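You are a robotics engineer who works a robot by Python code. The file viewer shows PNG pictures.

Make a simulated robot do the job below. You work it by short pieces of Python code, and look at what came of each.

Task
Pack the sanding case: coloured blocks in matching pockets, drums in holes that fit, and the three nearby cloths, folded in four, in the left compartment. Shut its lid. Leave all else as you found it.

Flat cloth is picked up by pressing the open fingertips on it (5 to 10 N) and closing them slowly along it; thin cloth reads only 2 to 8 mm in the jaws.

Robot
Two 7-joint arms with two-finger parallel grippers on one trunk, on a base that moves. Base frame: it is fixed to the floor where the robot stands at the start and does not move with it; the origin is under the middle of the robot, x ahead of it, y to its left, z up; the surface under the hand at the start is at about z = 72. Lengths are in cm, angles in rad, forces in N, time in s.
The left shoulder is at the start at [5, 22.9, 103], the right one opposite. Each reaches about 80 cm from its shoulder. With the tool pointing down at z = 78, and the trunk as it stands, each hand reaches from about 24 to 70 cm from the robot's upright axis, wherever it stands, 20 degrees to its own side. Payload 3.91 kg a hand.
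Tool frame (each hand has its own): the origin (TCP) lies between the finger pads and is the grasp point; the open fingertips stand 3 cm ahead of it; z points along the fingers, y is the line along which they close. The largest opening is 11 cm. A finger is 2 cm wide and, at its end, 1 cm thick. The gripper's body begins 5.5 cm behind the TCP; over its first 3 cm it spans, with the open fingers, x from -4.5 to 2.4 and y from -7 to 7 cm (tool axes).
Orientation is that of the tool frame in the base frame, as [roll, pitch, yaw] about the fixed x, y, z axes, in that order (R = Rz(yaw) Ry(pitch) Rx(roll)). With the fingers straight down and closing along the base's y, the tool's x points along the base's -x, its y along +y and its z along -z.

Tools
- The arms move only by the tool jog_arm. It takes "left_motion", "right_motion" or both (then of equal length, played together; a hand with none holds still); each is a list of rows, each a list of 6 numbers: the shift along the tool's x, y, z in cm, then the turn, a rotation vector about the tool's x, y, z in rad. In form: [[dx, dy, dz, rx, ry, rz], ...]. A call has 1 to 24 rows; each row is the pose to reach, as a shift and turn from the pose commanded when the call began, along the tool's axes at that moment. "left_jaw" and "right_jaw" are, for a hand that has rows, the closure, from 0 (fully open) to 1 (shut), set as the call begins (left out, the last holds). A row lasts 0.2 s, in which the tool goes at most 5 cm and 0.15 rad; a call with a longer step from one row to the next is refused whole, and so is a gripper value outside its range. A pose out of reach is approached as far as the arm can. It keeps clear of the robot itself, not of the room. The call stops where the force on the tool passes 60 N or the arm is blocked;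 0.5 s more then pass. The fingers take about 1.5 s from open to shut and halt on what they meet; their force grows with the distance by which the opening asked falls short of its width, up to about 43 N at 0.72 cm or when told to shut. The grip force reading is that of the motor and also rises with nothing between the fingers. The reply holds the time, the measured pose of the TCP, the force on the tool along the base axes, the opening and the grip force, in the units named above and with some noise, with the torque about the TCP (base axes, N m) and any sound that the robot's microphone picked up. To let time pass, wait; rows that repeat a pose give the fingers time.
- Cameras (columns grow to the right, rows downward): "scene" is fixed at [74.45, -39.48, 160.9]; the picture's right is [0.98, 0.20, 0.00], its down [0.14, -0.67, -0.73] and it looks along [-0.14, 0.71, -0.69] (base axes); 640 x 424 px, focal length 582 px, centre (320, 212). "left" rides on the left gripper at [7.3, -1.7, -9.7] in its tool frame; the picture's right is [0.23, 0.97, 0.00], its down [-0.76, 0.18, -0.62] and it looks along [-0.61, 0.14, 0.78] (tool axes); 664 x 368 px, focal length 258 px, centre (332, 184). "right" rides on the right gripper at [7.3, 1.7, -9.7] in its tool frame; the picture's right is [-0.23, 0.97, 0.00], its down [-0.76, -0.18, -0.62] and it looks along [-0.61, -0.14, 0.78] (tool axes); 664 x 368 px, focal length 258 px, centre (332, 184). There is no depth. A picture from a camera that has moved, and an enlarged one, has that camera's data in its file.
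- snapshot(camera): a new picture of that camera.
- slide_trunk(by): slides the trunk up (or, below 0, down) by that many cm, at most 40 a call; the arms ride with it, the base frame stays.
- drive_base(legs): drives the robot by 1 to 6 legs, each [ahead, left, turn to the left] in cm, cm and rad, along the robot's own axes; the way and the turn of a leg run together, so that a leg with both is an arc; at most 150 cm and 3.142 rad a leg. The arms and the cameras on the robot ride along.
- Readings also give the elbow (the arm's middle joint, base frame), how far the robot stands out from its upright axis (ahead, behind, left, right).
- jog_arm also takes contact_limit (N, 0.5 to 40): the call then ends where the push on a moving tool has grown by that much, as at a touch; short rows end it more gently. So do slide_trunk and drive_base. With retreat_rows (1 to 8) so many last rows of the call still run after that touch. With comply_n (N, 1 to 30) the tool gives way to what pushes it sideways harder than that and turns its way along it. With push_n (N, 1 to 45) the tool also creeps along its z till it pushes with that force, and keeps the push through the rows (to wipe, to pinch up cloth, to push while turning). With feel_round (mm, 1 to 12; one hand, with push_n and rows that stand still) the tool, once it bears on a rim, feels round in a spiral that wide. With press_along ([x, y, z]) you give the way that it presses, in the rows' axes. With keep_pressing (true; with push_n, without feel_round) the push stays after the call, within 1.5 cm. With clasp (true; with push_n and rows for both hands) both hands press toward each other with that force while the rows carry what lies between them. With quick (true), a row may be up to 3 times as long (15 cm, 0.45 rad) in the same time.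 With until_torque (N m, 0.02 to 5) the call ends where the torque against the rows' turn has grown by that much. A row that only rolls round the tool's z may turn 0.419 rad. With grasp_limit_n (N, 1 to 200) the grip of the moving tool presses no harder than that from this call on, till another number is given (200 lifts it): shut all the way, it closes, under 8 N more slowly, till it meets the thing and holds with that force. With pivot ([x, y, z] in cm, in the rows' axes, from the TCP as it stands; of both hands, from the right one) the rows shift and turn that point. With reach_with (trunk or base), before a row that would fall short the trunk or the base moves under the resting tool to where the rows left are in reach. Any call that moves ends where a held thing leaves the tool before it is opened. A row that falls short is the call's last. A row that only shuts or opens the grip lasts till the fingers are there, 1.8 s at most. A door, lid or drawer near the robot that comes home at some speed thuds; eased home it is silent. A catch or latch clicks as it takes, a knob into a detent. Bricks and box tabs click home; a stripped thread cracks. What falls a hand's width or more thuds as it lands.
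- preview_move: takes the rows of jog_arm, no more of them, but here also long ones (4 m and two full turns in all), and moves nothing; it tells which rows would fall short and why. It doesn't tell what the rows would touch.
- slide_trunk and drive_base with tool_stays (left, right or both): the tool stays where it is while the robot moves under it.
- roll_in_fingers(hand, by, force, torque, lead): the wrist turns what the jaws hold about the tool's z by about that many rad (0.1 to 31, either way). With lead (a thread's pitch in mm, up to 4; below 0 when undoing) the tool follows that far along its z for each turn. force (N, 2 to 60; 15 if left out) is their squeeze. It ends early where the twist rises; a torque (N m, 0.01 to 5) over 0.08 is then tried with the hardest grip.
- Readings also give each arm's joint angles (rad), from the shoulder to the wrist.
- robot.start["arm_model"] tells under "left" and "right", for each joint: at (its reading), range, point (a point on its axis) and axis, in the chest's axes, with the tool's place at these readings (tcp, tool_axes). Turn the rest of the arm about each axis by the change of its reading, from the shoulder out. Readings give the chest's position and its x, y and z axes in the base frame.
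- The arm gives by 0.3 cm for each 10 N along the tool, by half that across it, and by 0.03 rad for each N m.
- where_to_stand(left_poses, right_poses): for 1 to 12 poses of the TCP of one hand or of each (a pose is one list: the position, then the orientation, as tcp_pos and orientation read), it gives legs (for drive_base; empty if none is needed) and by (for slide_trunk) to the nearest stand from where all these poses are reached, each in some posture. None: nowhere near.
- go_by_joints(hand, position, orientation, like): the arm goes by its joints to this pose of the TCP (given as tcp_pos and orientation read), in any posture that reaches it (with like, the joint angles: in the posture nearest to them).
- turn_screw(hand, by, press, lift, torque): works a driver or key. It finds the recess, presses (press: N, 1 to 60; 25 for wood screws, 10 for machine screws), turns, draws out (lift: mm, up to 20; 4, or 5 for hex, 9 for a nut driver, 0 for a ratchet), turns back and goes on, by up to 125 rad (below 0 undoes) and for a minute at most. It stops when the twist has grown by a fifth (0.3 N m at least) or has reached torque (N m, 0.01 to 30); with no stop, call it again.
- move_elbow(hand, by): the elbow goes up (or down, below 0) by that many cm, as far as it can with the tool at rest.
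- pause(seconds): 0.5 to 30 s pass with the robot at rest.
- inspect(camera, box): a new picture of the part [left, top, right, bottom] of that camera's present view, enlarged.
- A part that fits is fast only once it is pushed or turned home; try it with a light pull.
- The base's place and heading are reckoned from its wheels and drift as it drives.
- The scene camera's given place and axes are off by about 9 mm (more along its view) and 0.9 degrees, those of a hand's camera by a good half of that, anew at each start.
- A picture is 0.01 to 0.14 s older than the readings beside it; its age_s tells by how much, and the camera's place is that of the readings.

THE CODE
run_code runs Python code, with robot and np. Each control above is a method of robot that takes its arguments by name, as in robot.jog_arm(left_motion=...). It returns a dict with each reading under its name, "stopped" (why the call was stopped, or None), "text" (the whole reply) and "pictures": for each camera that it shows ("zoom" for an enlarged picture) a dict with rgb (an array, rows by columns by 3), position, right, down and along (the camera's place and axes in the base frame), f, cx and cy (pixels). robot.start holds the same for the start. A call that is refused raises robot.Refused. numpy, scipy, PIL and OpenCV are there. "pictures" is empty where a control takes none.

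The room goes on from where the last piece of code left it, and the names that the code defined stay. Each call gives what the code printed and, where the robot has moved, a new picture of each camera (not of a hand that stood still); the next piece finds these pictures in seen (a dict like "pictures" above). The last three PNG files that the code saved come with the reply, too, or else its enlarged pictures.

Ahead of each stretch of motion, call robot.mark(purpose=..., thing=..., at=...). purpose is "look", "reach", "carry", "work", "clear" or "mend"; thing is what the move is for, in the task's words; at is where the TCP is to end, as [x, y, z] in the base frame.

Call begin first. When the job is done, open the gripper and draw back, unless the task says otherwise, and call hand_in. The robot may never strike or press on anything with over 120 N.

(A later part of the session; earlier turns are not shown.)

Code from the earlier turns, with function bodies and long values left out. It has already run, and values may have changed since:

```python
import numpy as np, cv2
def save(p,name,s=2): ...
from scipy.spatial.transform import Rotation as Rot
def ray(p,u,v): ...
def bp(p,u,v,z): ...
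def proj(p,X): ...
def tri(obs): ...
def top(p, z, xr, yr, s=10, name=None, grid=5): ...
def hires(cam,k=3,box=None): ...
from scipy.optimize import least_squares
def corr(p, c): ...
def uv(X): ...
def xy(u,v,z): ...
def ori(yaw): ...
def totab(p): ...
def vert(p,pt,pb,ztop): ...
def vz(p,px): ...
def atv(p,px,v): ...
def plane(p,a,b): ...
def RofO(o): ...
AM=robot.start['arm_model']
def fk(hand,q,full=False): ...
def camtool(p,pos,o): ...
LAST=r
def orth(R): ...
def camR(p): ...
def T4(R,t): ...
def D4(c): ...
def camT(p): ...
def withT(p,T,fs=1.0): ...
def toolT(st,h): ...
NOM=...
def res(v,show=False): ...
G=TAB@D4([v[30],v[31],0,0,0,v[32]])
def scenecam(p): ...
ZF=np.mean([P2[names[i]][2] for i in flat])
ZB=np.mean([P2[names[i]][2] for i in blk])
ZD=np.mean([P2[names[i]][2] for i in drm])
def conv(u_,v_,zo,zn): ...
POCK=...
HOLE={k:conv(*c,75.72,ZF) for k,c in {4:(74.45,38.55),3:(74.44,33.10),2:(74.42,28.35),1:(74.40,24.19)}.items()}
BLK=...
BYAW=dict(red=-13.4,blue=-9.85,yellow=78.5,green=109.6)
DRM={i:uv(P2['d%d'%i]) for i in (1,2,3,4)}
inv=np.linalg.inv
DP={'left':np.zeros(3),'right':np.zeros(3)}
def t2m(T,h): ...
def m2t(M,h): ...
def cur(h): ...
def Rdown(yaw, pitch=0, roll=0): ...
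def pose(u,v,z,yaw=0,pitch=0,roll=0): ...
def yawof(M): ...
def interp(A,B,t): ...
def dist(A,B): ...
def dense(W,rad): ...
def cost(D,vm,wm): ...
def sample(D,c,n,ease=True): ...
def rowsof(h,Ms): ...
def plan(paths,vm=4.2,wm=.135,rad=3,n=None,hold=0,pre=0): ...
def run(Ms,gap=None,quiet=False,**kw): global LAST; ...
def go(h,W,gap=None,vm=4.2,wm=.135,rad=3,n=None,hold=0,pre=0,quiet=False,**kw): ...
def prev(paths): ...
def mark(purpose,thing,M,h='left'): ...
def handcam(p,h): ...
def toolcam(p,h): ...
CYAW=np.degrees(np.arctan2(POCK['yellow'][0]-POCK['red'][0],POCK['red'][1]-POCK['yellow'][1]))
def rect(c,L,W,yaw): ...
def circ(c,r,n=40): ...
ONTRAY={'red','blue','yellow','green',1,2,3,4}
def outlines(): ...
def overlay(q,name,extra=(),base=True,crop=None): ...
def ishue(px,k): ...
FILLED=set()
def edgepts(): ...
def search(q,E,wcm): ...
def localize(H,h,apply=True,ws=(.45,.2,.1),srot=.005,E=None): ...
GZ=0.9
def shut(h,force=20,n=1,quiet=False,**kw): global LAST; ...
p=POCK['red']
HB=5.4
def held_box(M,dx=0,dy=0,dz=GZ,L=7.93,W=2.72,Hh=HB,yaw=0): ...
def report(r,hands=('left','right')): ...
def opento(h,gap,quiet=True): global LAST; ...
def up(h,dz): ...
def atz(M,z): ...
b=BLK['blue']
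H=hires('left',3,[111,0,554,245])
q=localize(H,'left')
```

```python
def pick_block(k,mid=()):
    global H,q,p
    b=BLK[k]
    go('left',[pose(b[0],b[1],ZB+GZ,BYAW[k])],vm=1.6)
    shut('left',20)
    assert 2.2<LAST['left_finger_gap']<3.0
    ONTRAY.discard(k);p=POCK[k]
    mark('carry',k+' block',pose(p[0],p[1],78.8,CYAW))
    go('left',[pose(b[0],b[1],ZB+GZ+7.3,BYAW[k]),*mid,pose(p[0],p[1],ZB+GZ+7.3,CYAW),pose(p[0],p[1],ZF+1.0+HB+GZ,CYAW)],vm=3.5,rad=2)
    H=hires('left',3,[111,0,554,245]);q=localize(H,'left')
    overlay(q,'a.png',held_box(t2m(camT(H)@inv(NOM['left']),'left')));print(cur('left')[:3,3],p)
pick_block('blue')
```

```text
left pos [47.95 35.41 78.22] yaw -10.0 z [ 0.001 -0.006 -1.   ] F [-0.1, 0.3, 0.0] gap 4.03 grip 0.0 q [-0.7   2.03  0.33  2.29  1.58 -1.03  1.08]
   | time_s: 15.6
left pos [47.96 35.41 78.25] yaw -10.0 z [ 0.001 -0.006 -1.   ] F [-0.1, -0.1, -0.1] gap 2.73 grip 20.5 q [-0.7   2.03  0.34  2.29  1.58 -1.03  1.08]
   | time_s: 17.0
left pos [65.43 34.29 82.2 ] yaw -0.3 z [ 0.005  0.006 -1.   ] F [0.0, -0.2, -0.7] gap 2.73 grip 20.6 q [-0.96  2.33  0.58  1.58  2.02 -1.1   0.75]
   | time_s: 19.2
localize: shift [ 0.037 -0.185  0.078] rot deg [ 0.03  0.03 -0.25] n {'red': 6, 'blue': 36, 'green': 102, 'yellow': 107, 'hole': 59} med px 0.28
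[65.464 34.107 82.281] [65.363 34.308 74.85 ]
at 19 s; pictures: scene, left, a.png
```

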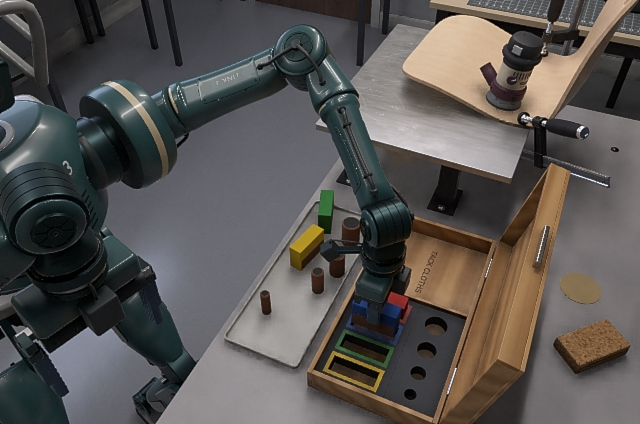

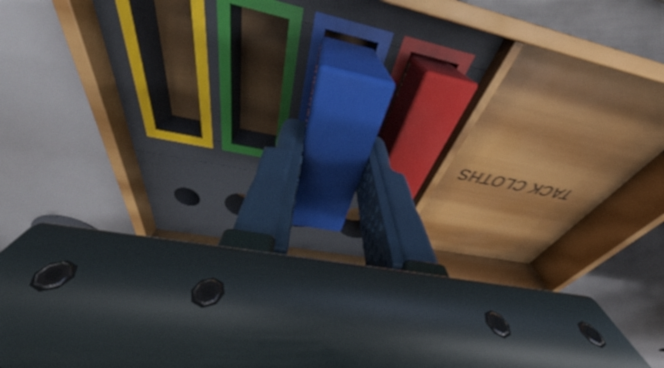

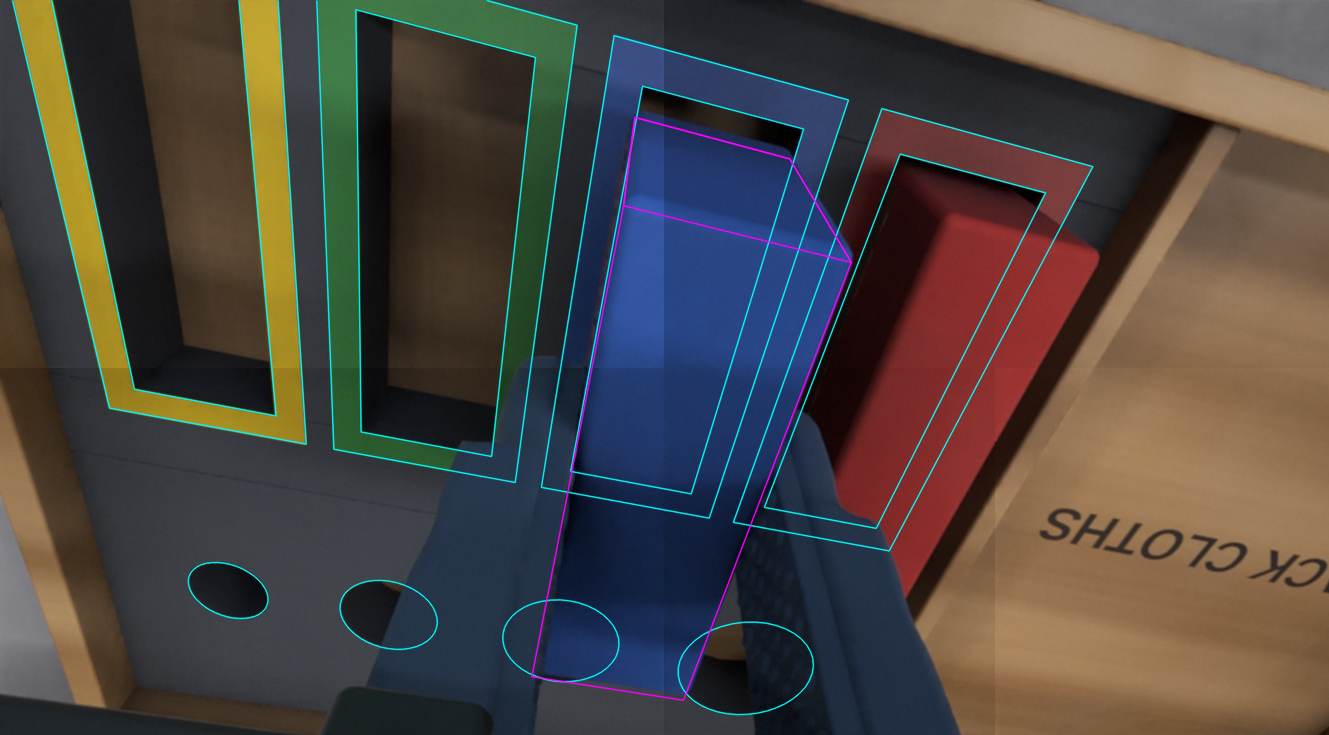

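```python
def seat_block(k,du=.1,dv=-.01,gap=4.0):
    p=POCK[k]
    go('left',[pose(p[0]+du,p[1]+dv,81.8,CYAW),pose(p[0]+du,p[1]+dv,78.4,CYAW)],vm=.6,rad=.15,contact_limit=5)
    ok=cur('left')[2,3]<79.15
    if ok:
        mark('clear',k+' block',up('left',4));opento('left',gap);FILLED.add(k)
    return ok
print(seat_block('blue'))
g=BLK['green'];y=BLK['yellow']
prev({'left':[up('left',5),pose(g[0],g[1],84,BYAW['green']),pose(g[0],g[1],78.2,BYAW['green']),pose(g[0],g[1],85.5,BYAW['green']),pose(*POCK['green'][:2],85.5,0),pose(*POCK['green'][:2],78.5,0),pose(y[0],y[1],84,78),pose(y[0],y[1],78.2,78),pose(*POCK['yellow'][:2],85.5,0),pose(*POCK['yellow'][:2],78.5,0)]})
```

```text
left pos [65.36 34.3  78.9 ] yaw -0.2 z [-0.002 -0.001 -1.   ] F [-0.3, 0.0, 0.7] gap 2.73 grip 20.7 q [-1.03  2.33  0.57  1.57  2.   -1.03  0.75]
   | time_s: 21.5 stopped in row 8 (left hand): the force on the tool changed by as much as was asked; the commanded pose now li
True
every row is in reach
at 22 s; pictures: scene, left
```

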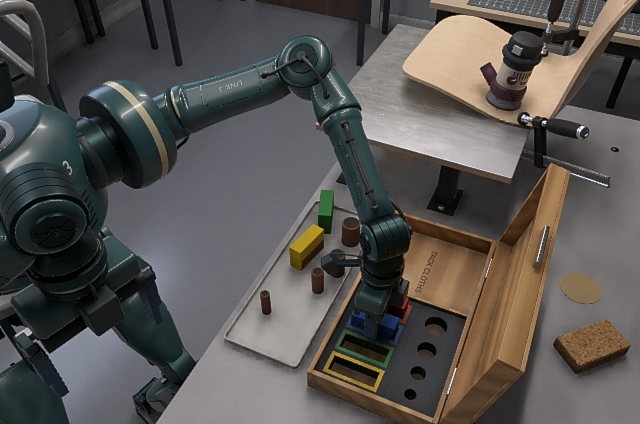

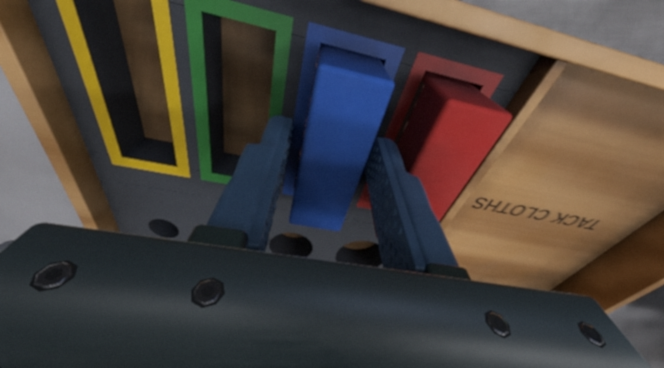

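```python
b=BLK['green'];mark('reach','green block',pose(b[0],b[1],ZB+GZ,BYAW['green']))
go('left',[atz(cur('left'),84),pose(52,47,84.5,70),pose(b[0],b[1],84,BYAW['green']),pose(b[0],b[1],ZB+4.5,BYAW['green'])],rad=2,vm=3.8,wm=.14)
H=hires('left',3,[111,0,554,245]);q=localize(H,'left');overlay(q,'a.png');print(cur('left')[:3,3],b)
```

```text
left pos [45.5  57.81 81.73] yaw 109.8 z [ 0.001 -0.002 -1.   ] F [0.7, 0.5, 0.4] gap 4.03 grip 0.1 q [ 0.4   2.21 -1.    2.12  1.91 -0.88  2.21]
   | time_s: 25.9
localize: shift [-0.013  0.278  0.019] rot deg [ 0.   -0.    0.01] n {'core': 5} med px 0.30
[45.492 58.09  81.75 ] [45.486 57.758 77.297]
at 26 s; pictures: scene, left, a.png
```

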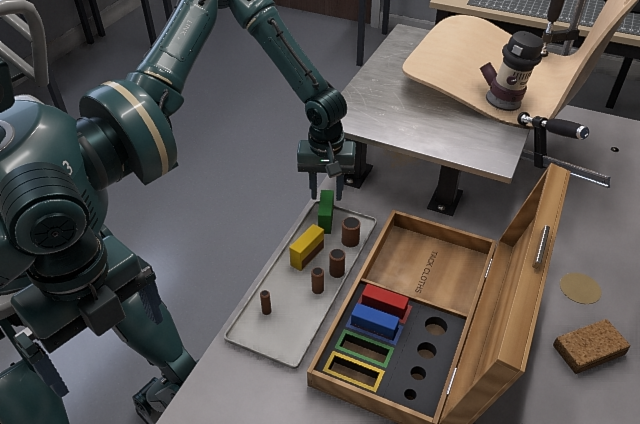

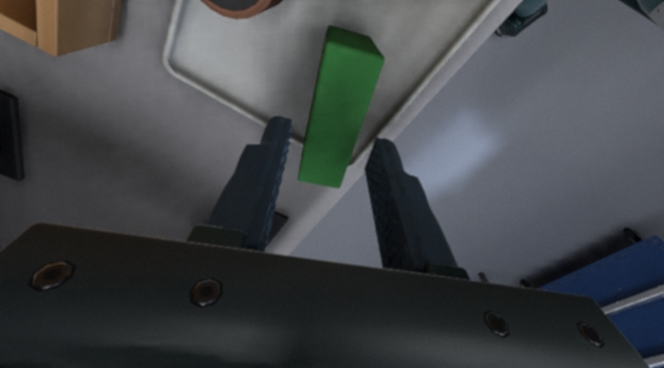

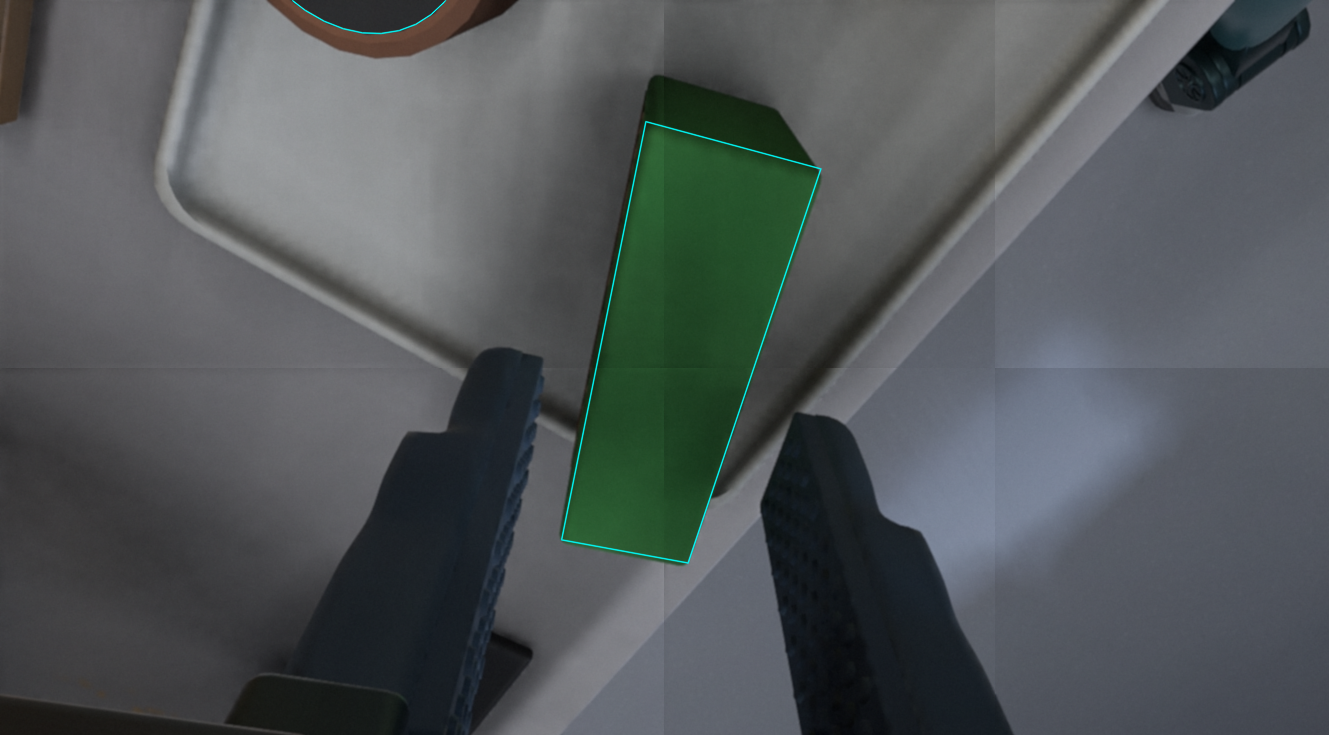

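```python
pick_block('green')
```

```text
left pos [45.5  57.75 78.19] yaw 109.3 z [-0.    -0.002 -1.   ] F [0.9, 0.7, 0.4] gap 4.03 grip 0.1 q [ 0.34  2.13 -1.02  2.11  1.81 -0.81  2.28]
   | time_s: 26.8
left pos [45.49 57.74 78.2 ] yaw 109.3 z [-0.001 -0.    -1.   ] F [1.1, 0.4, 0.2] gap 2.73 grip 21.1 q [ 0.34  2.13 -1.02  2.11  1.81 -0.81  2.28]
   | time_s: 28.1
left pos [65.5  29.46 82.19] yaw -0.2 z [ 0.001 -0.004 -1.   ] F [0.1, 0.0, -0.4] gap 2.73 grip 20.2 q [-1.03  2.43  0.66  1.55  2.04 -1.09  0.84]
   | time_s: 32.1
localize: shift [-0.017 -0.297 -0.057] rot deg [-0.03  0.03  0.  ] n {'red': 8, 'blue': 6, 'green': 22, 'yellow': 88, 'hole': 26} med px 0.24
[65.486 29.159 82.134] [65.34  29.435 74.85 ]
at 32 s; pictures: scene, left, a.png
```

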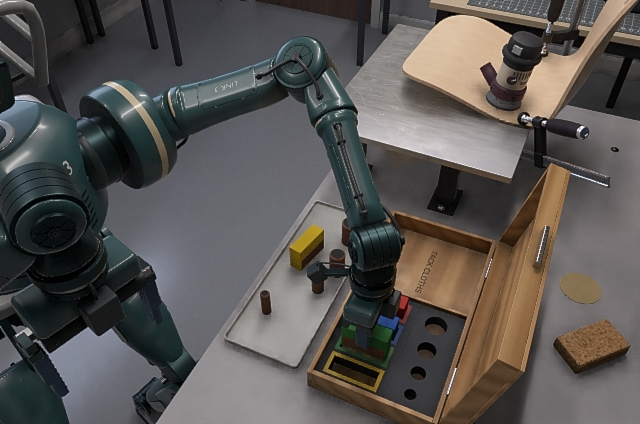

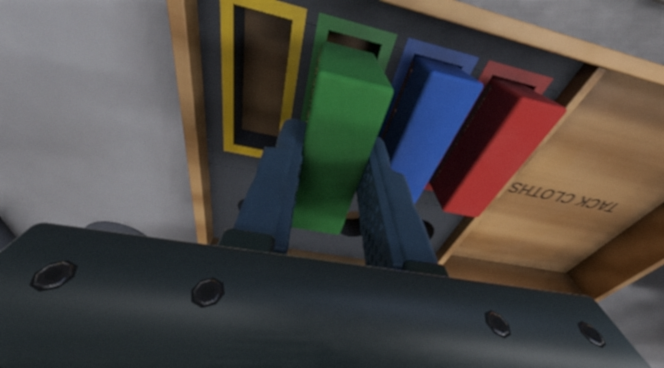

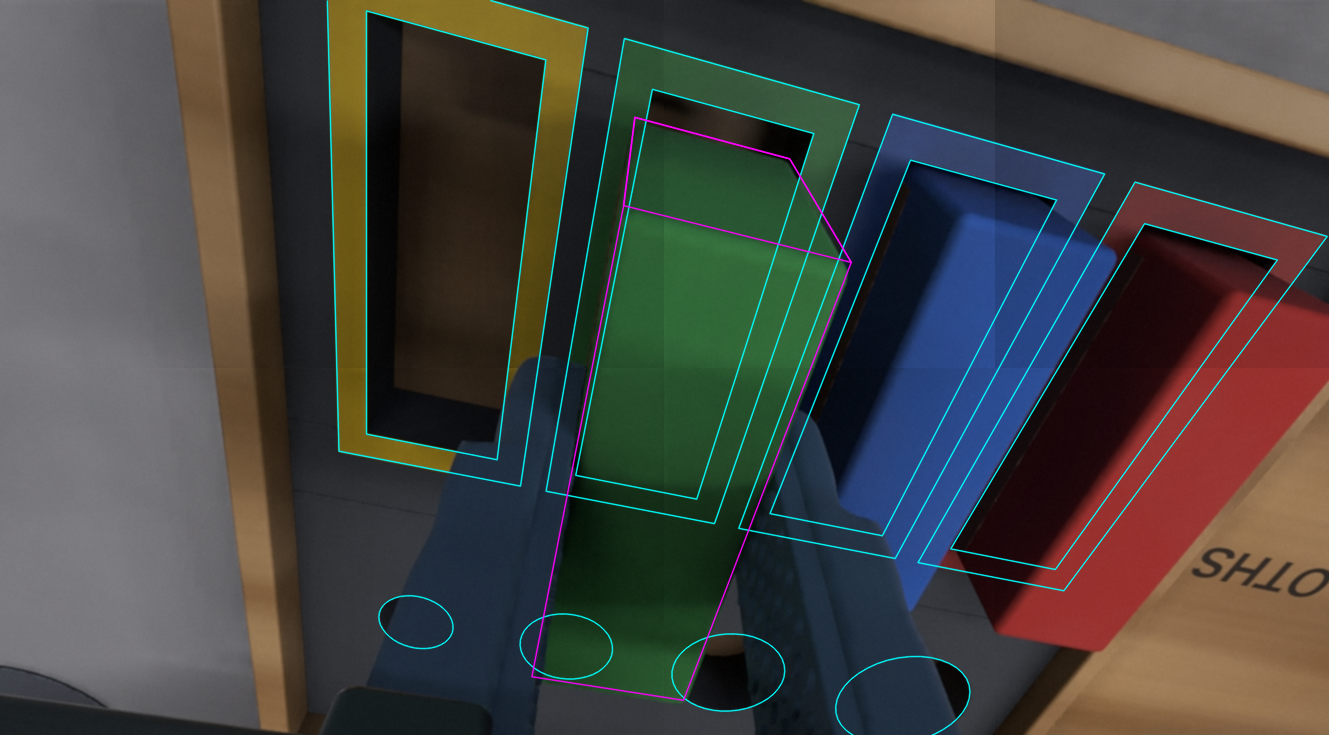

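```python
DPpocket=DP['left'].copy()
ok=seat_block('green',du=.02);print(ok)
if ok:
    b=BLK['yellow'];mark('reach','yellow block',pose(b[0],b[1],ZB+GZ,BYAW['yellow']))
    go('left',[atz(cur('left'),84),pose(b[0],b[1]-.2,84,BYAW['yellow']),pose(b[0],b[1]-.2,ZB+4.5,BYAW['yellow'])],rad=2,vm=3.8,wm=.14)
    H=hires('left',3,[111,0,554,245]);q=localize(H,'left');overlay(q,'a.png');print(cur('left')[:3,3],b)
```

```text
left pos [65.28 29.47 78.84] yaw -0.2 z [-0.003  0.005 -1.   ] F [-0.7, 0.2, 0.6] gap 2.73 grip 20.5 q [-1.09  2.44  0.64  1.54  2.01 -1.03  0.85]
   | time_s: 34.4 stopped in row 8 (left hand): the force on the tool changed by as much as was asked; the commanded pose now li
True
left pos [46.2  46.51 81.69] yaw 78.7 z [ 0.002  0.    -1.   ] F [0.5, 0.1, 0.0] gap 4.03 grip 0.1 q [ 0.26  2.04 -0.63  2.31  1.71 -1.03  2.18]
   | time_s: 38.1
localize: shift [-0.046  0.299  0.073] rot deg [ 0.   -0.01  0.01] n {'core': 30} med px 0.18
[46.149 46.806 81.766] [46.256 46.719 77.297]
at 38 s; pictures: scene, left, a.png
```

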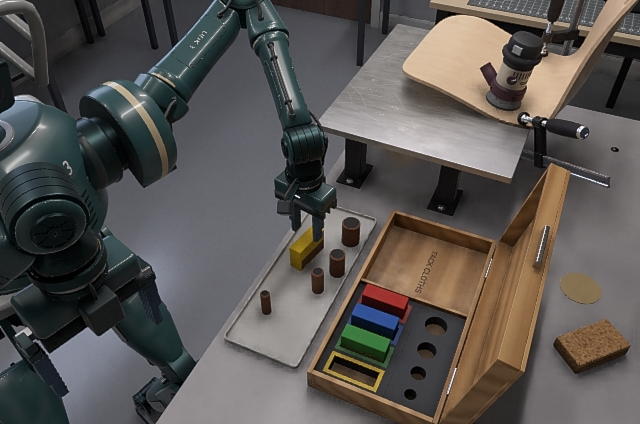

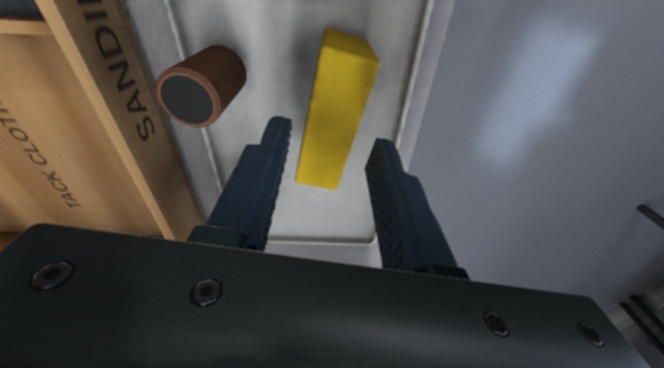

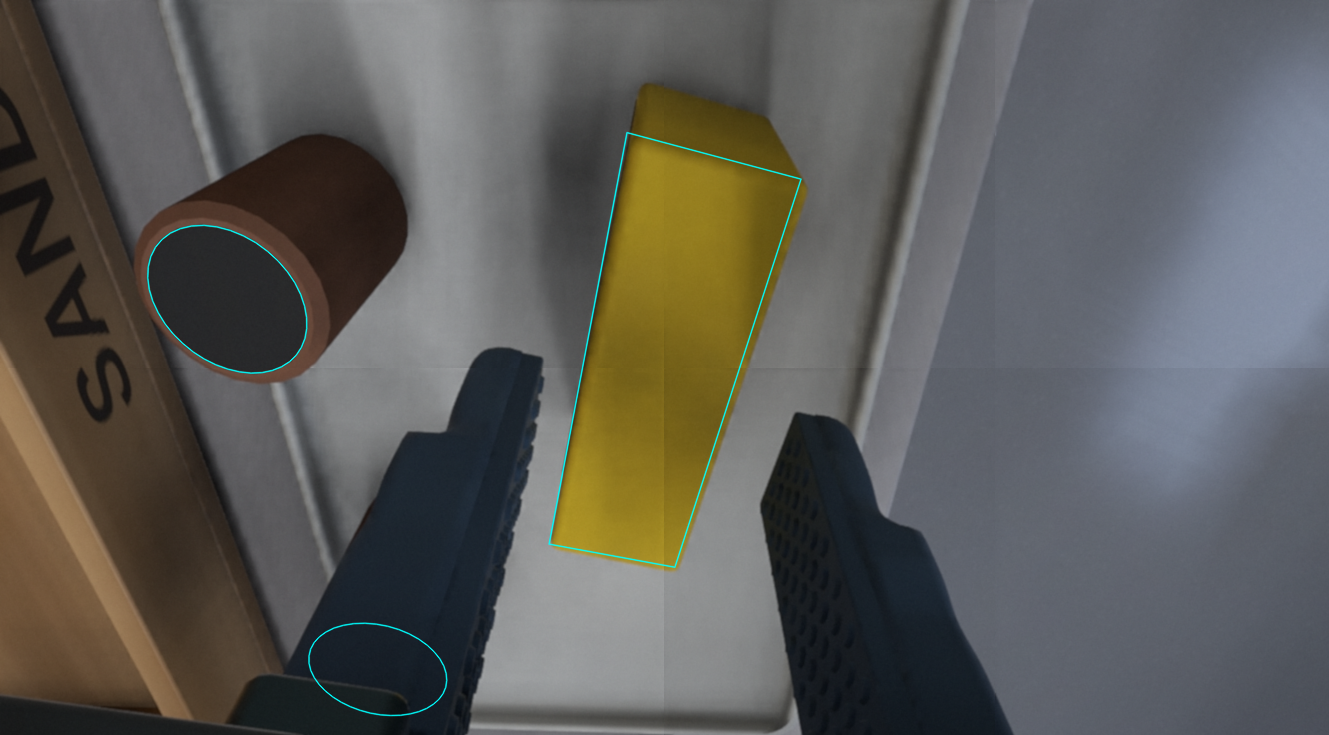

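```python
k='yellow';b=BLK[k]
go('left',[pose(b[0]-.04,b[1],ZB+GZ,BYAW[k])],vm=1.6)
shut('left',20)
assert 2.2<LAST['left_finger_gap']<3.0
ONTRAY.discard(k);p=POCK[k];DP['left']=DPpocket.copy();c=cur('left')
mark('carry',k+' block',pose(p[0],p[1],78.8,CYAW))
go('left',[atz(c,ZB+GZ+7.3),pose(p[0],p[1],ZB+GZ+7.3,CYAW),pose(p[0],p[1],ZF+1.0+HB+GZ,CYAW)],vm=3.5,rad=2)
H=hires('left',3,[111,0,554,245]);q=localize(H,'left')
overlay(q,'a.png',held_box(t2m(camT(H)@inv(NOM['left']),'left')));print(cur('left')[:3,3],p)
prev({'left':[pose(p[0],p[1],78.5,CYAW)]})
```

```text
left pos [46.22 46.64 78.22] yaw 78.6 z [ 0.002  0.001 -1.   ] F [0.5, 0.3, 0.1] gap 4.03 grip 0.0 q [ 0.18  1.95 -0.64  2.29  1.58 -1.    2.25]
   | time_s: 39.2
left pos [46.2  46.65 78.2 ] yaw 78.6 z [ 0.002  0.001 -1.   ] F [0.6, 0.3, 0.0] gap 2.73 grip 21.1 q [ 0.18  1.95 -0.65  2.29  1.58 -1.    2.25]
   | time_s: 40.4
left pos [65.3  24.58 82.11] yaw -0.4 z [-0.004 -0.    -1.   ] F [0.0, -0.2, -0.9] gap 2.73 grip 20.4 q [-1.08  2.52  0.73  1.51  2.06 -1.11  0.91]
   | time_s: 43.7
localize: shift [-0.046 -0.016 -0.001] rot deg [-0.16  0.05 -0.01] n {'red': 2, 'blue': 7, 'green': 5, 'yellow': 17, 'hole': 36} med px 0.39
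[65.256 24.566 82.113] [65.317 24.573 74.85 ]
every row is in reach
at 44 s; pictures: scene, left, a.png
```

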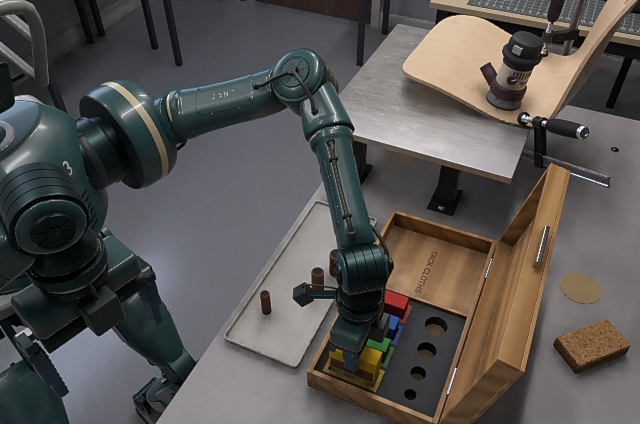

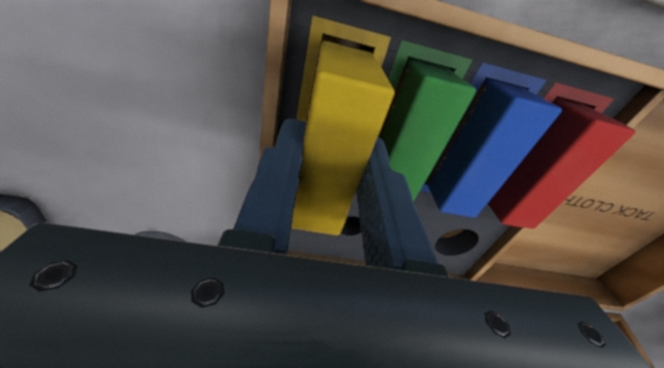

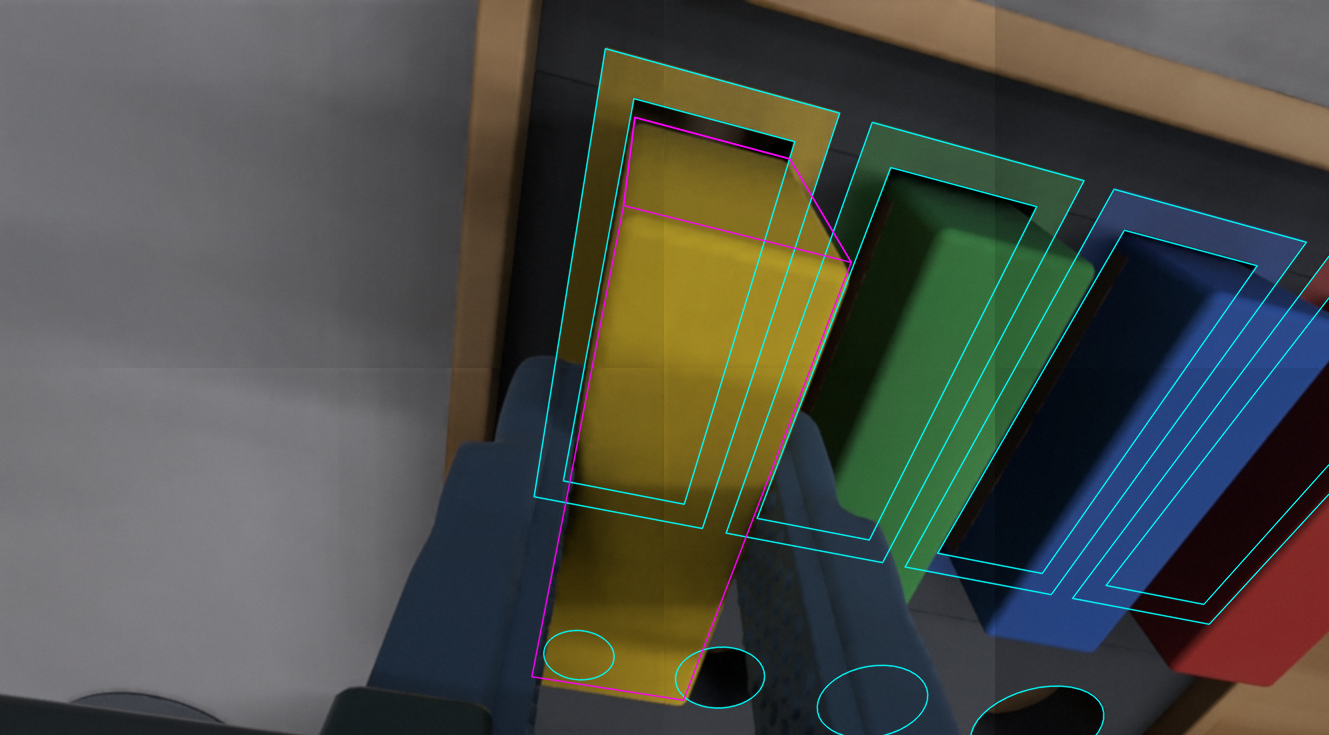

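```python
print(seat_block('yellow',du=-.02,gap=3.6))
def chestT(): return T4(orth(np.array(LAST['chest axes']).T),LAST['chest position'])
def ik(h,M,q0,wq=.02,Tc=None):
    T=inv(chestT() if Tc is None else Tc)@m2t(M,h);lo,hi=np.array(AM[h]['range']).T;q0=np.clip(q0,lo+.03,hi-.03)
    def f(q):
        t,R=fk(h,q);return np.r_[t-T[:3,3],20*Rot.from_matrix(orth(R).T@T[:3,:3]).as_rotvec(),wq*(q-q0)]
    s=least_squares(f,q0,bounds=(lo+.02,hi-.02));return s.x,np.linalg.norm(s.fun[:6])
def armpts(h,q,Tc=None):
    t,R,pts,ax=fk(h,q,True);A=G@(chestT() if Tc is None else Tc);return np.array([A[:3,:3]@x+A[:3,3] for x in (pts[1],pts[3],pts[5],t)])
qn=np.array(LAST['left_joint angles']);print(armpts('left',qn))
for nm,M in [('d4',pose(*DRM[4][:2],82)),('d1',pose(*DRM[1][:2],78)),('h4',pose(*HOLE[4][:2],78.5)),('h1',pose(*HOLE[1][:2],78.5)),('h1up',pose(*HOLE[1][:2],85))]:
    for q0 in ([1.6,.8,-1.5,1.5,1.2,-1.8,0],[1.6,.8,1.5,1.5,1.2,1.8,0],[1.6,.8,1.5,1.5,-1.2,-1.8,0],qn):
        q_,e=ik('left',M,np.array(q0));print(nm,np.round(q_,2),round(e,2),armpts('left',q_)[1])
```

```text
left pos [65.37 24.54 81.1 ] yaw -0.3 z [-0.004 -0.003 -1.   ] F [-0.4, 0.4, 0.9] gap 2.73 grip 21.0 q [-1.1   2.53  0.73  1.5   2.05 -1.09  0.91]
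   | time_s: 45.1 stopped in row 4 (left hand): the force on the tool changed by as much as was asked; the commanded pose now li
False
[[ 19.77   36.608 103.071]
 [ 47.777  45.1   113.499]
 [ 65.627  24.825 100.289]
 [ 65.521  24.803  81.29 ]]
d4 [ 1.57  1.76 -1.64  1.95  1.55 -1.52  0.51] 0.0 [ 25.586  67.127 102.939]
d4 [ 1.56 -0.15  1.63  1.95  1.6   1.52  1.65] 0.0 [ 48.471  24.717 102.721]
d4 [ 1.11 -0.08  1.24  1.95 -1.22 -1.98 -1.4 ] 0.0 [46.299 27.369 89.801]
d4 [-1.12  1.36  1.13  1.95  1.48 -1.61  0.5 ] 0.0 [ 25.492  67.012 100.228]
d1 [ 1.33  1.25 -1.55  2.37  1.37 -1.48  1.44] 0.0 [ 39.293  60.622 100.353]
d1 [ 2.25 -0.38  2.55  2.33  1.47  0.83  1.87] 4.28 [ 39.196  19.321 120.073]
d1 [ 2.25 -0.38  2.55  2.33 -1.67 -0.83 -1.27] 4.28 [ 39.199  19.32  120.068]
d1 [-0.89  2.12  0.54  2.37  1.52 -1.04  1.49] 0.0 [ 41.327  56.914 112.464]
h4 [ 1.37  0.82 -1.36  0.96  1.42 -1.54  0.44] 0.0 [47.469 50.041 98.878]
h4 [ 1.52 -0.11  1.68  0.96  1.54  1.45  2.61] 0.0 [ 48.808  25.693 101.353]
h4 [ 1.34 -0.1   1.3   0.96 -1.25 -1.63 -0.5 ] 0.0 [48.312 26.258 96.477]
h4 [-1.13  2.55  0.32  1.07  2.5  -0.98  0.27] 1.22 [ 48.122  45.224 112.408]
h1 [ 1.38  0.51 -1.35  0.86  1.36 -1.57  0.64] 0.0 [50.168 40.927 98.321]
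h1 [ 1.52 -0.32  1.67  0.86  1.53  1.45  2.92] 0.0 [ 45.906  19.909 101.257]
h1 [ 1.36 -0.31  1.3   0.86 -1.29 -1.6  -0.2 ] 0.0 [45.631 20.341 97.427]
h1 [-1.13  2.55  0.63  1.31  2.15 -0.91  0.71] 5.45 [ 48.134  44.738 112.799]
h1up [ 1.49  0.52 -1.33  0.88  1.39 -1.68  0.65] 0.0 [ 50.457  41.13  101.3  ]
h1up [ 1.61 -0.33  1.62  0.88  1.51  1.57  2.91] 0.0 [ 45.74   19.592 104.197]
h1up [ 1.46 -0.31  1.26  0.88 -1.32 -1.71 -0.22] 0.0 [ 45.916  20.04  100.389]
h1up [-1.13  2.55  0.79  1.21  2.11 -1.14  0.7 ] 3.63 [ 48.105  44.535 113.049]
at 45 s; pictures: scene, left
```

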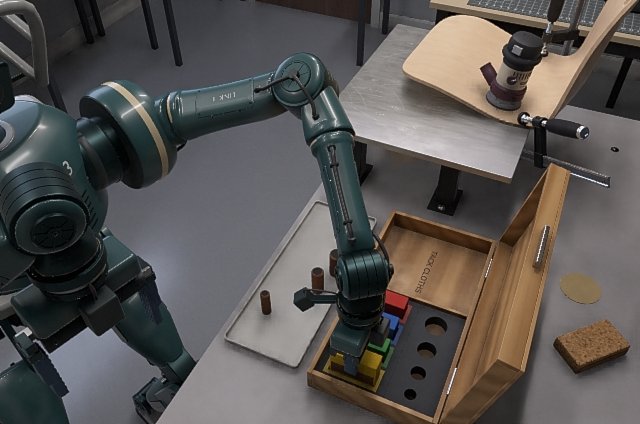

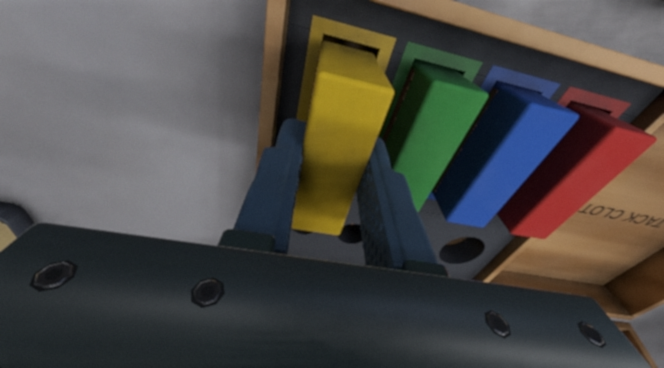

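```python
H=hires('left',5,[266,0,532,245]);q=localize(H,'left')
overlay(q,'a.png',held_box(t2m(camT(H)@inv(NOM['left']),'left'),dx=-.06));print(cur('left')[:3,3],p,yawof(cur('left')))
```

```text
localize: shift [ 0.026 -0.006 -0.007] rot deg [-0.05 -0.01 -0.04] n {'blue': 7, 'green': 5, 'yellow': 20, 'hole': 41} med px 0.36
[65.399 24.532 81.096] [65.317 24.573 74.85 ] -0.29531172972993347
at 45 s; pictures: a.png
```

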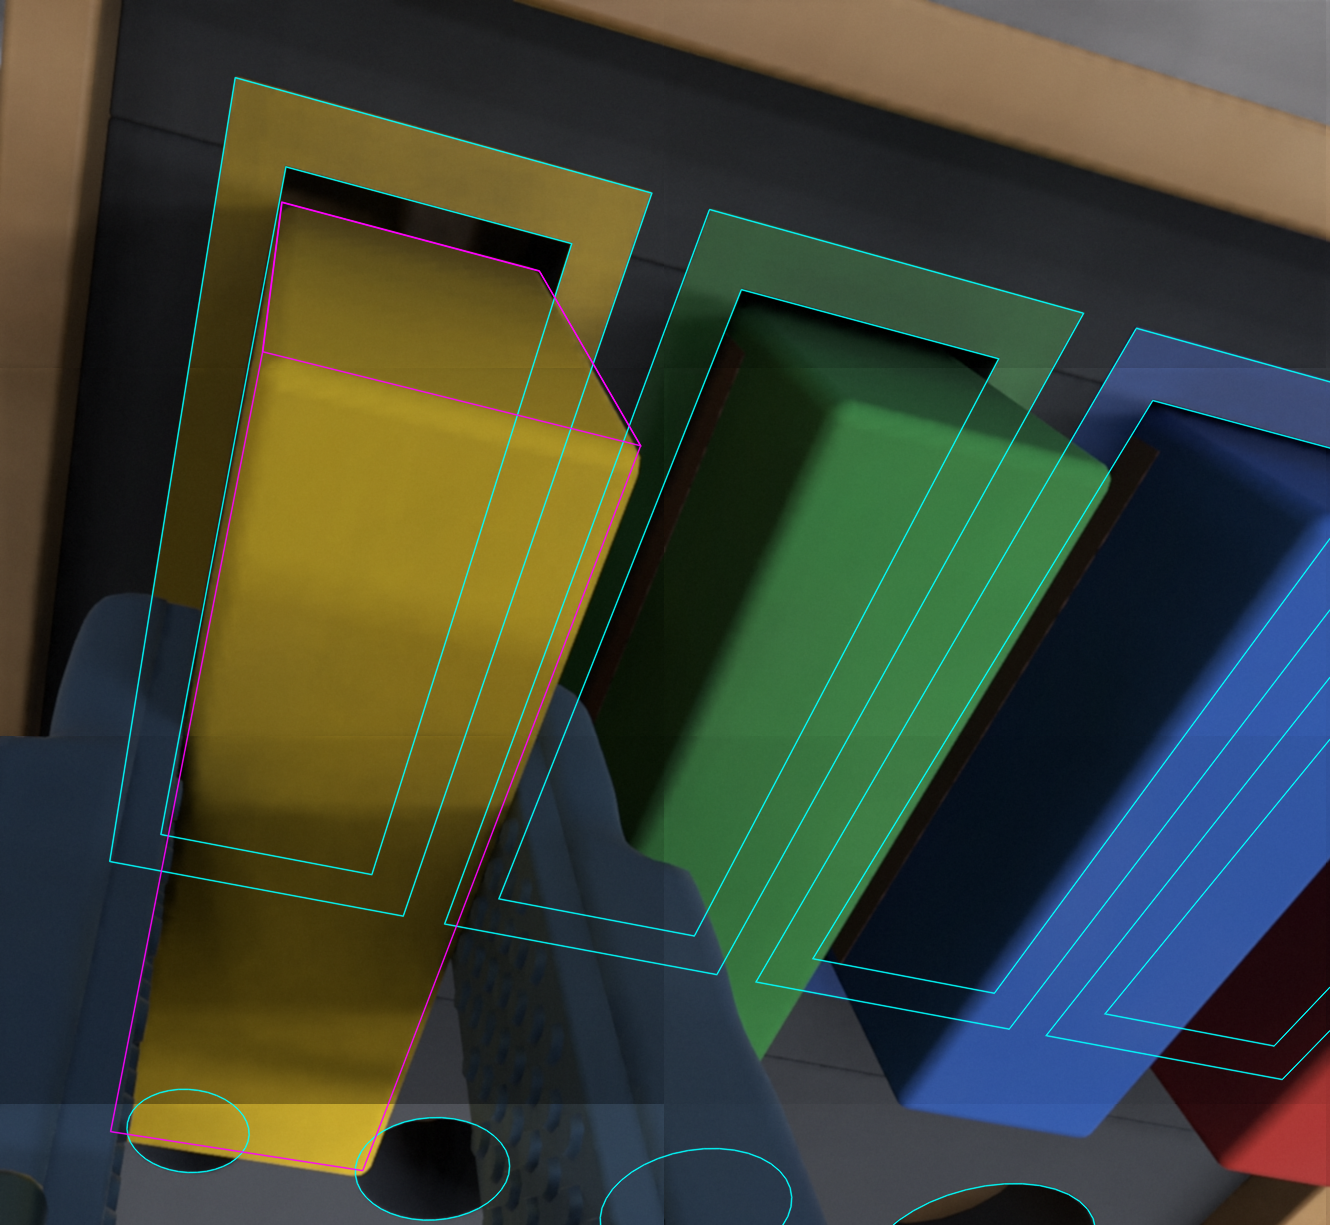

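```python
mark('mend','yellow block',pose(p[0]-.11,p[1],78.8,CYAW))
go('left',[pose(p[0]-.11,p[1]+.02,81.2,CYAW),pose(p[0]-.11,p[1]+.02,78.4,CYAW)],vm=.5,rad=.05,contact_limit=5)
if cur('left')[2,3]<79.15:
    mark('clear','yellow block',up('left',5));opento('left',3.6);FILLED.add('yellow')
```

```text
left pos [65.15 24.58 78.78] yaw -0.4 z [ 0.005 -0.001 -1.   ] F [-0.3, 0.0, 0.2] gap 2.73 grip 20.8 q [-1.14  2.54  0.71  1.51  2.02 -1.03  0.94]
   | time_s: 47.4 stopped in row 8 (left hand): the force on the tool changed by as much as was asked; the commanded pose now li
at 48 s; pictures: scene, left
```

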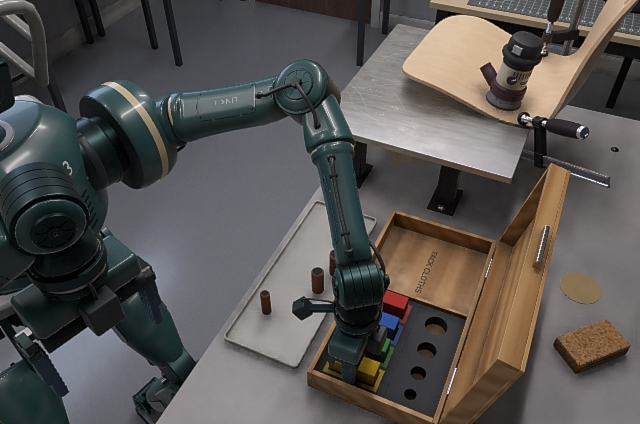

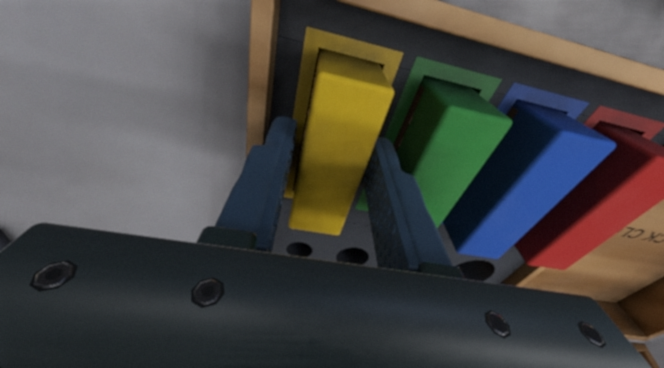

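```python
qa,_=ik('left',atz(cur('left'),86),np.array(LAST['left_joint angles']))
for nm,M,q0 in [('d4',pose(*DRM[4][:2],86),[1.57,1.76,-1.64,1.95,1.55,-1.52,0.51]),('d4',pose(*DRM[4][:2],86),[.8,1.76,-.9,1.95,1.55,-1.52,0.51]),('d3',pose(*DRM[3][:2],86),[1.57,1.4,-1.64,1.95,1.55,-1.52,0.51]),('d2',pose(*DRM[2][:2],86),[1.7,1.3,-1.64,1.95,1.55,-1.52,0.51])]:
    qb,e=ik('left',M,np.array(q0));print(nm,np.round(qb,2),e)
    for t in np.linspace(0,1,9):
        A=armpts('left',qa+(qb-qa)*t);print('  ',np.round(A[1],0),np.round(A[2],0),np.round(A[3],1))
```

```text
d4 [ 1.63  1.76 -1.55  1.95  1.59 -1.65  0.51] 3.8543386587697445e-06
   [ 47.  46. 116.] [ 65.  25. 105.] [65.2 24.9 86.2]
   [ 41.  50. 121.] [ 65.  34. 112.] [67.2 36.8 93.2]
   [ 35.  55. 123.] [ 62.  43. 116.] [65.3 47.9 98.2]
   [ 29.  59. 122.] [ 58.  51. 118.] [61.  56.6 99.8]
   [ 25.  63. 119.] [ 54.  57. 116.] [56.4 61.9 98. ]
   [ 22.  65. 114.] [ 52.  61. 113.] [53.1 63.6 94.2]
   [ 22.  67. 110.] [ 51.  61. 109.] [51.6 62.1 90.1]
   [ 23.  67. 105.] [ 52.  59. 106.] [51.7 58.6 87.2]
   [ 26.  67. 103.] [ 53.  54. 105.] [52.7 54.5 86.2]
d4 [ 0.85  1.82 -0.91  1.95  1.7  -1.47  0.49] 5.696372806949699e-06
   [ 47.  46. 116.] [ 65.  25. 105.] [65.2 24.9 86.2]
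   [ 43.  50. 119.] [ 65.  32. 109.] [66.7 33.8 90.7]
   [ 39.  53. 121.] [ 64.  38. 113.] [66.  42.  94.1]
   [ 35.  57. 121.] [ 61.  45. 114.] [63.7 49.1 95.9]
   [ 31.  60. 120.] [ 59.  50. 114.] [60.6 54.2 95.8]
   [ 28.  63. 118.] [ 56.  54. 113.] [57.6 57.3 94.1]
   [ 26.  65. 115.] [ 54.  56. 110.] [55.1 58.2 91.4]
   [ 25.  66. 111.] [ 53.  56. 108.] [53.5 57.1 88.6]
   [ 25.  67. 108.] [ 53.  54. 105.] [52.7 54.5 86.2]
d3 [ 1.64  1.57 -1.57  2.05  1.6  -1.64  0.8 ] 9.301022376840191e-06
   [ 47.  46. 116.] [ 65.  25. 105.] [65.2 24.9 86.2]
   [ 41.  51. 120.] [ 65.  34. 111.] [66.8 37.2 92.7]
   [ 35.  56. 122.] [ 62.  44. 115.] [64.5 47.9 96.6]
   [ 30.  61. 120.] [ 58.  51. 115.] [60.2 55.4 96.9]
   [ 26.  64. 116.] [ 55.  56. 113.] [56.1 58.9 94.1]
   [ 24.  66. 112.] [ 53.  57. 109.] [53.7 58.3 90.3]
   [ 25.  67. 107.] [ 53.  55. 106.] [52.8 54.8 87.1]
   [ 28.  67. 104.] [ 53.  51. 105.] [53.  50.1 85.7]
   [ 31.  66. 103.] [ 54.  46. 105.] [53.5 45.6 86.2]
d2 [ 1.71  1.47 -1.64  2.16  1.62 -1.62  1.01] 1.563476098133369e-05
   [ 47.  46. 116.] [ 65.  25. 105.] [65.2 24.9 86.2]
   [ 41.  51. 120.] [ 64.  35. 111.] [66.4 37.5 92.4]
   [ 35.  57. 121.] [ 61.  44. 114.] [63.6 48.  95.7]
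   [ 30.  61. 119.] [ 58.  52. 114.] [59.2 54.7 95.1]
   [ 26.  65. 115.] [ 55.  55. 111.] [55.3 56.6 91.8]
   [ 25.  66. 110.] [ 53.  55. 107.] [53.1 54.5 88. ]
   [ 27.  67. 106.] [ 53.  51. 104.] [52.3 49.7 85.5]
   [ 30.  66. 103.] [ 53.  46. 104.] [52.  44.3 85. ]
   [ 34.  64. 104.] [ 52.  40. 105.] [51.9 40.1 86.2]
at 48 s; pictures: none, as the robot has not moved
```

```python
def by_joints(h,M,like=None):
    global LAST
    T=m2t(M,h);kw={} if like is None else dict(like=[float(x) for x in like])
    LAST=robot.go_by_joints(hand=h,position=[float(x) for x in T[:3,3]],orientation=[float(x) for x in Rot.from_matrix(T[:3,:3]).as_euler('xyz')],**kw);report(LAST,[h]);return LAST
go('left',[atz(cur('left'),86)],vm=3.5)
d=DRM[2];mark('reach','drum',pose(d[0],d[1],ZD+GZ))
M=pose(d[0],d[1],85);qb,e=ik('left',M,np.array([1.75,1.45,-1.62,2.16,1.62,-1.6,1.0]))
by_joints('left',M,qb)
H=hires('left',3,[111,0,554,245]);q=localize(H,'left');overlay(q,'a.png');print(cur('left')[:3,3],d)
prev({'left':[pose(d[0],d[1],78.3),pose(d[0],d[1],85.5),pose(*HOLE[2][:2],85.5),pose(*HOLE[2][:2],78.5),pose(*HOLE[2][:2],85.5),pose(*DRM[1][:2],85.5),pose(*DRM[1][:2],78.3),pose(*HOLE[1][:2],85.5),pose(*HOLE[1][:2],78.5)]})
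```

```text
left pos [65.21 24.64 86.  ] yaw -0.3 z [ 0.007 -0.003 -1.   ] F [0.4, -0.1, -0.4] gap 3.61 grip 0.1 q [-1.    2.52  0.74  1.52  2.08 -1.18  0.91]
   | time_s: 49.0
left pos [51.79 39.74 85.03] yaw -0.0 z [-0.003 -0.001 -1.   ] F [0.0, 0.1, -0.3] gap 3.61 grip 0.2 q [ 1.58  1.46 -1.54  2.15  1.6  -1.61  1.01]
   | time_s: 54.3
localize: shift [-0.473  0.605  0.925] rot deg [-2.76 -0.   -0.72] n {'red': 17, 'core': 70} med px 1.32
[51.321 40.345 85.951] [51.753 39.778 77.419]
every row is in reach
at 54 s; pictures: scene, left, a.png
```

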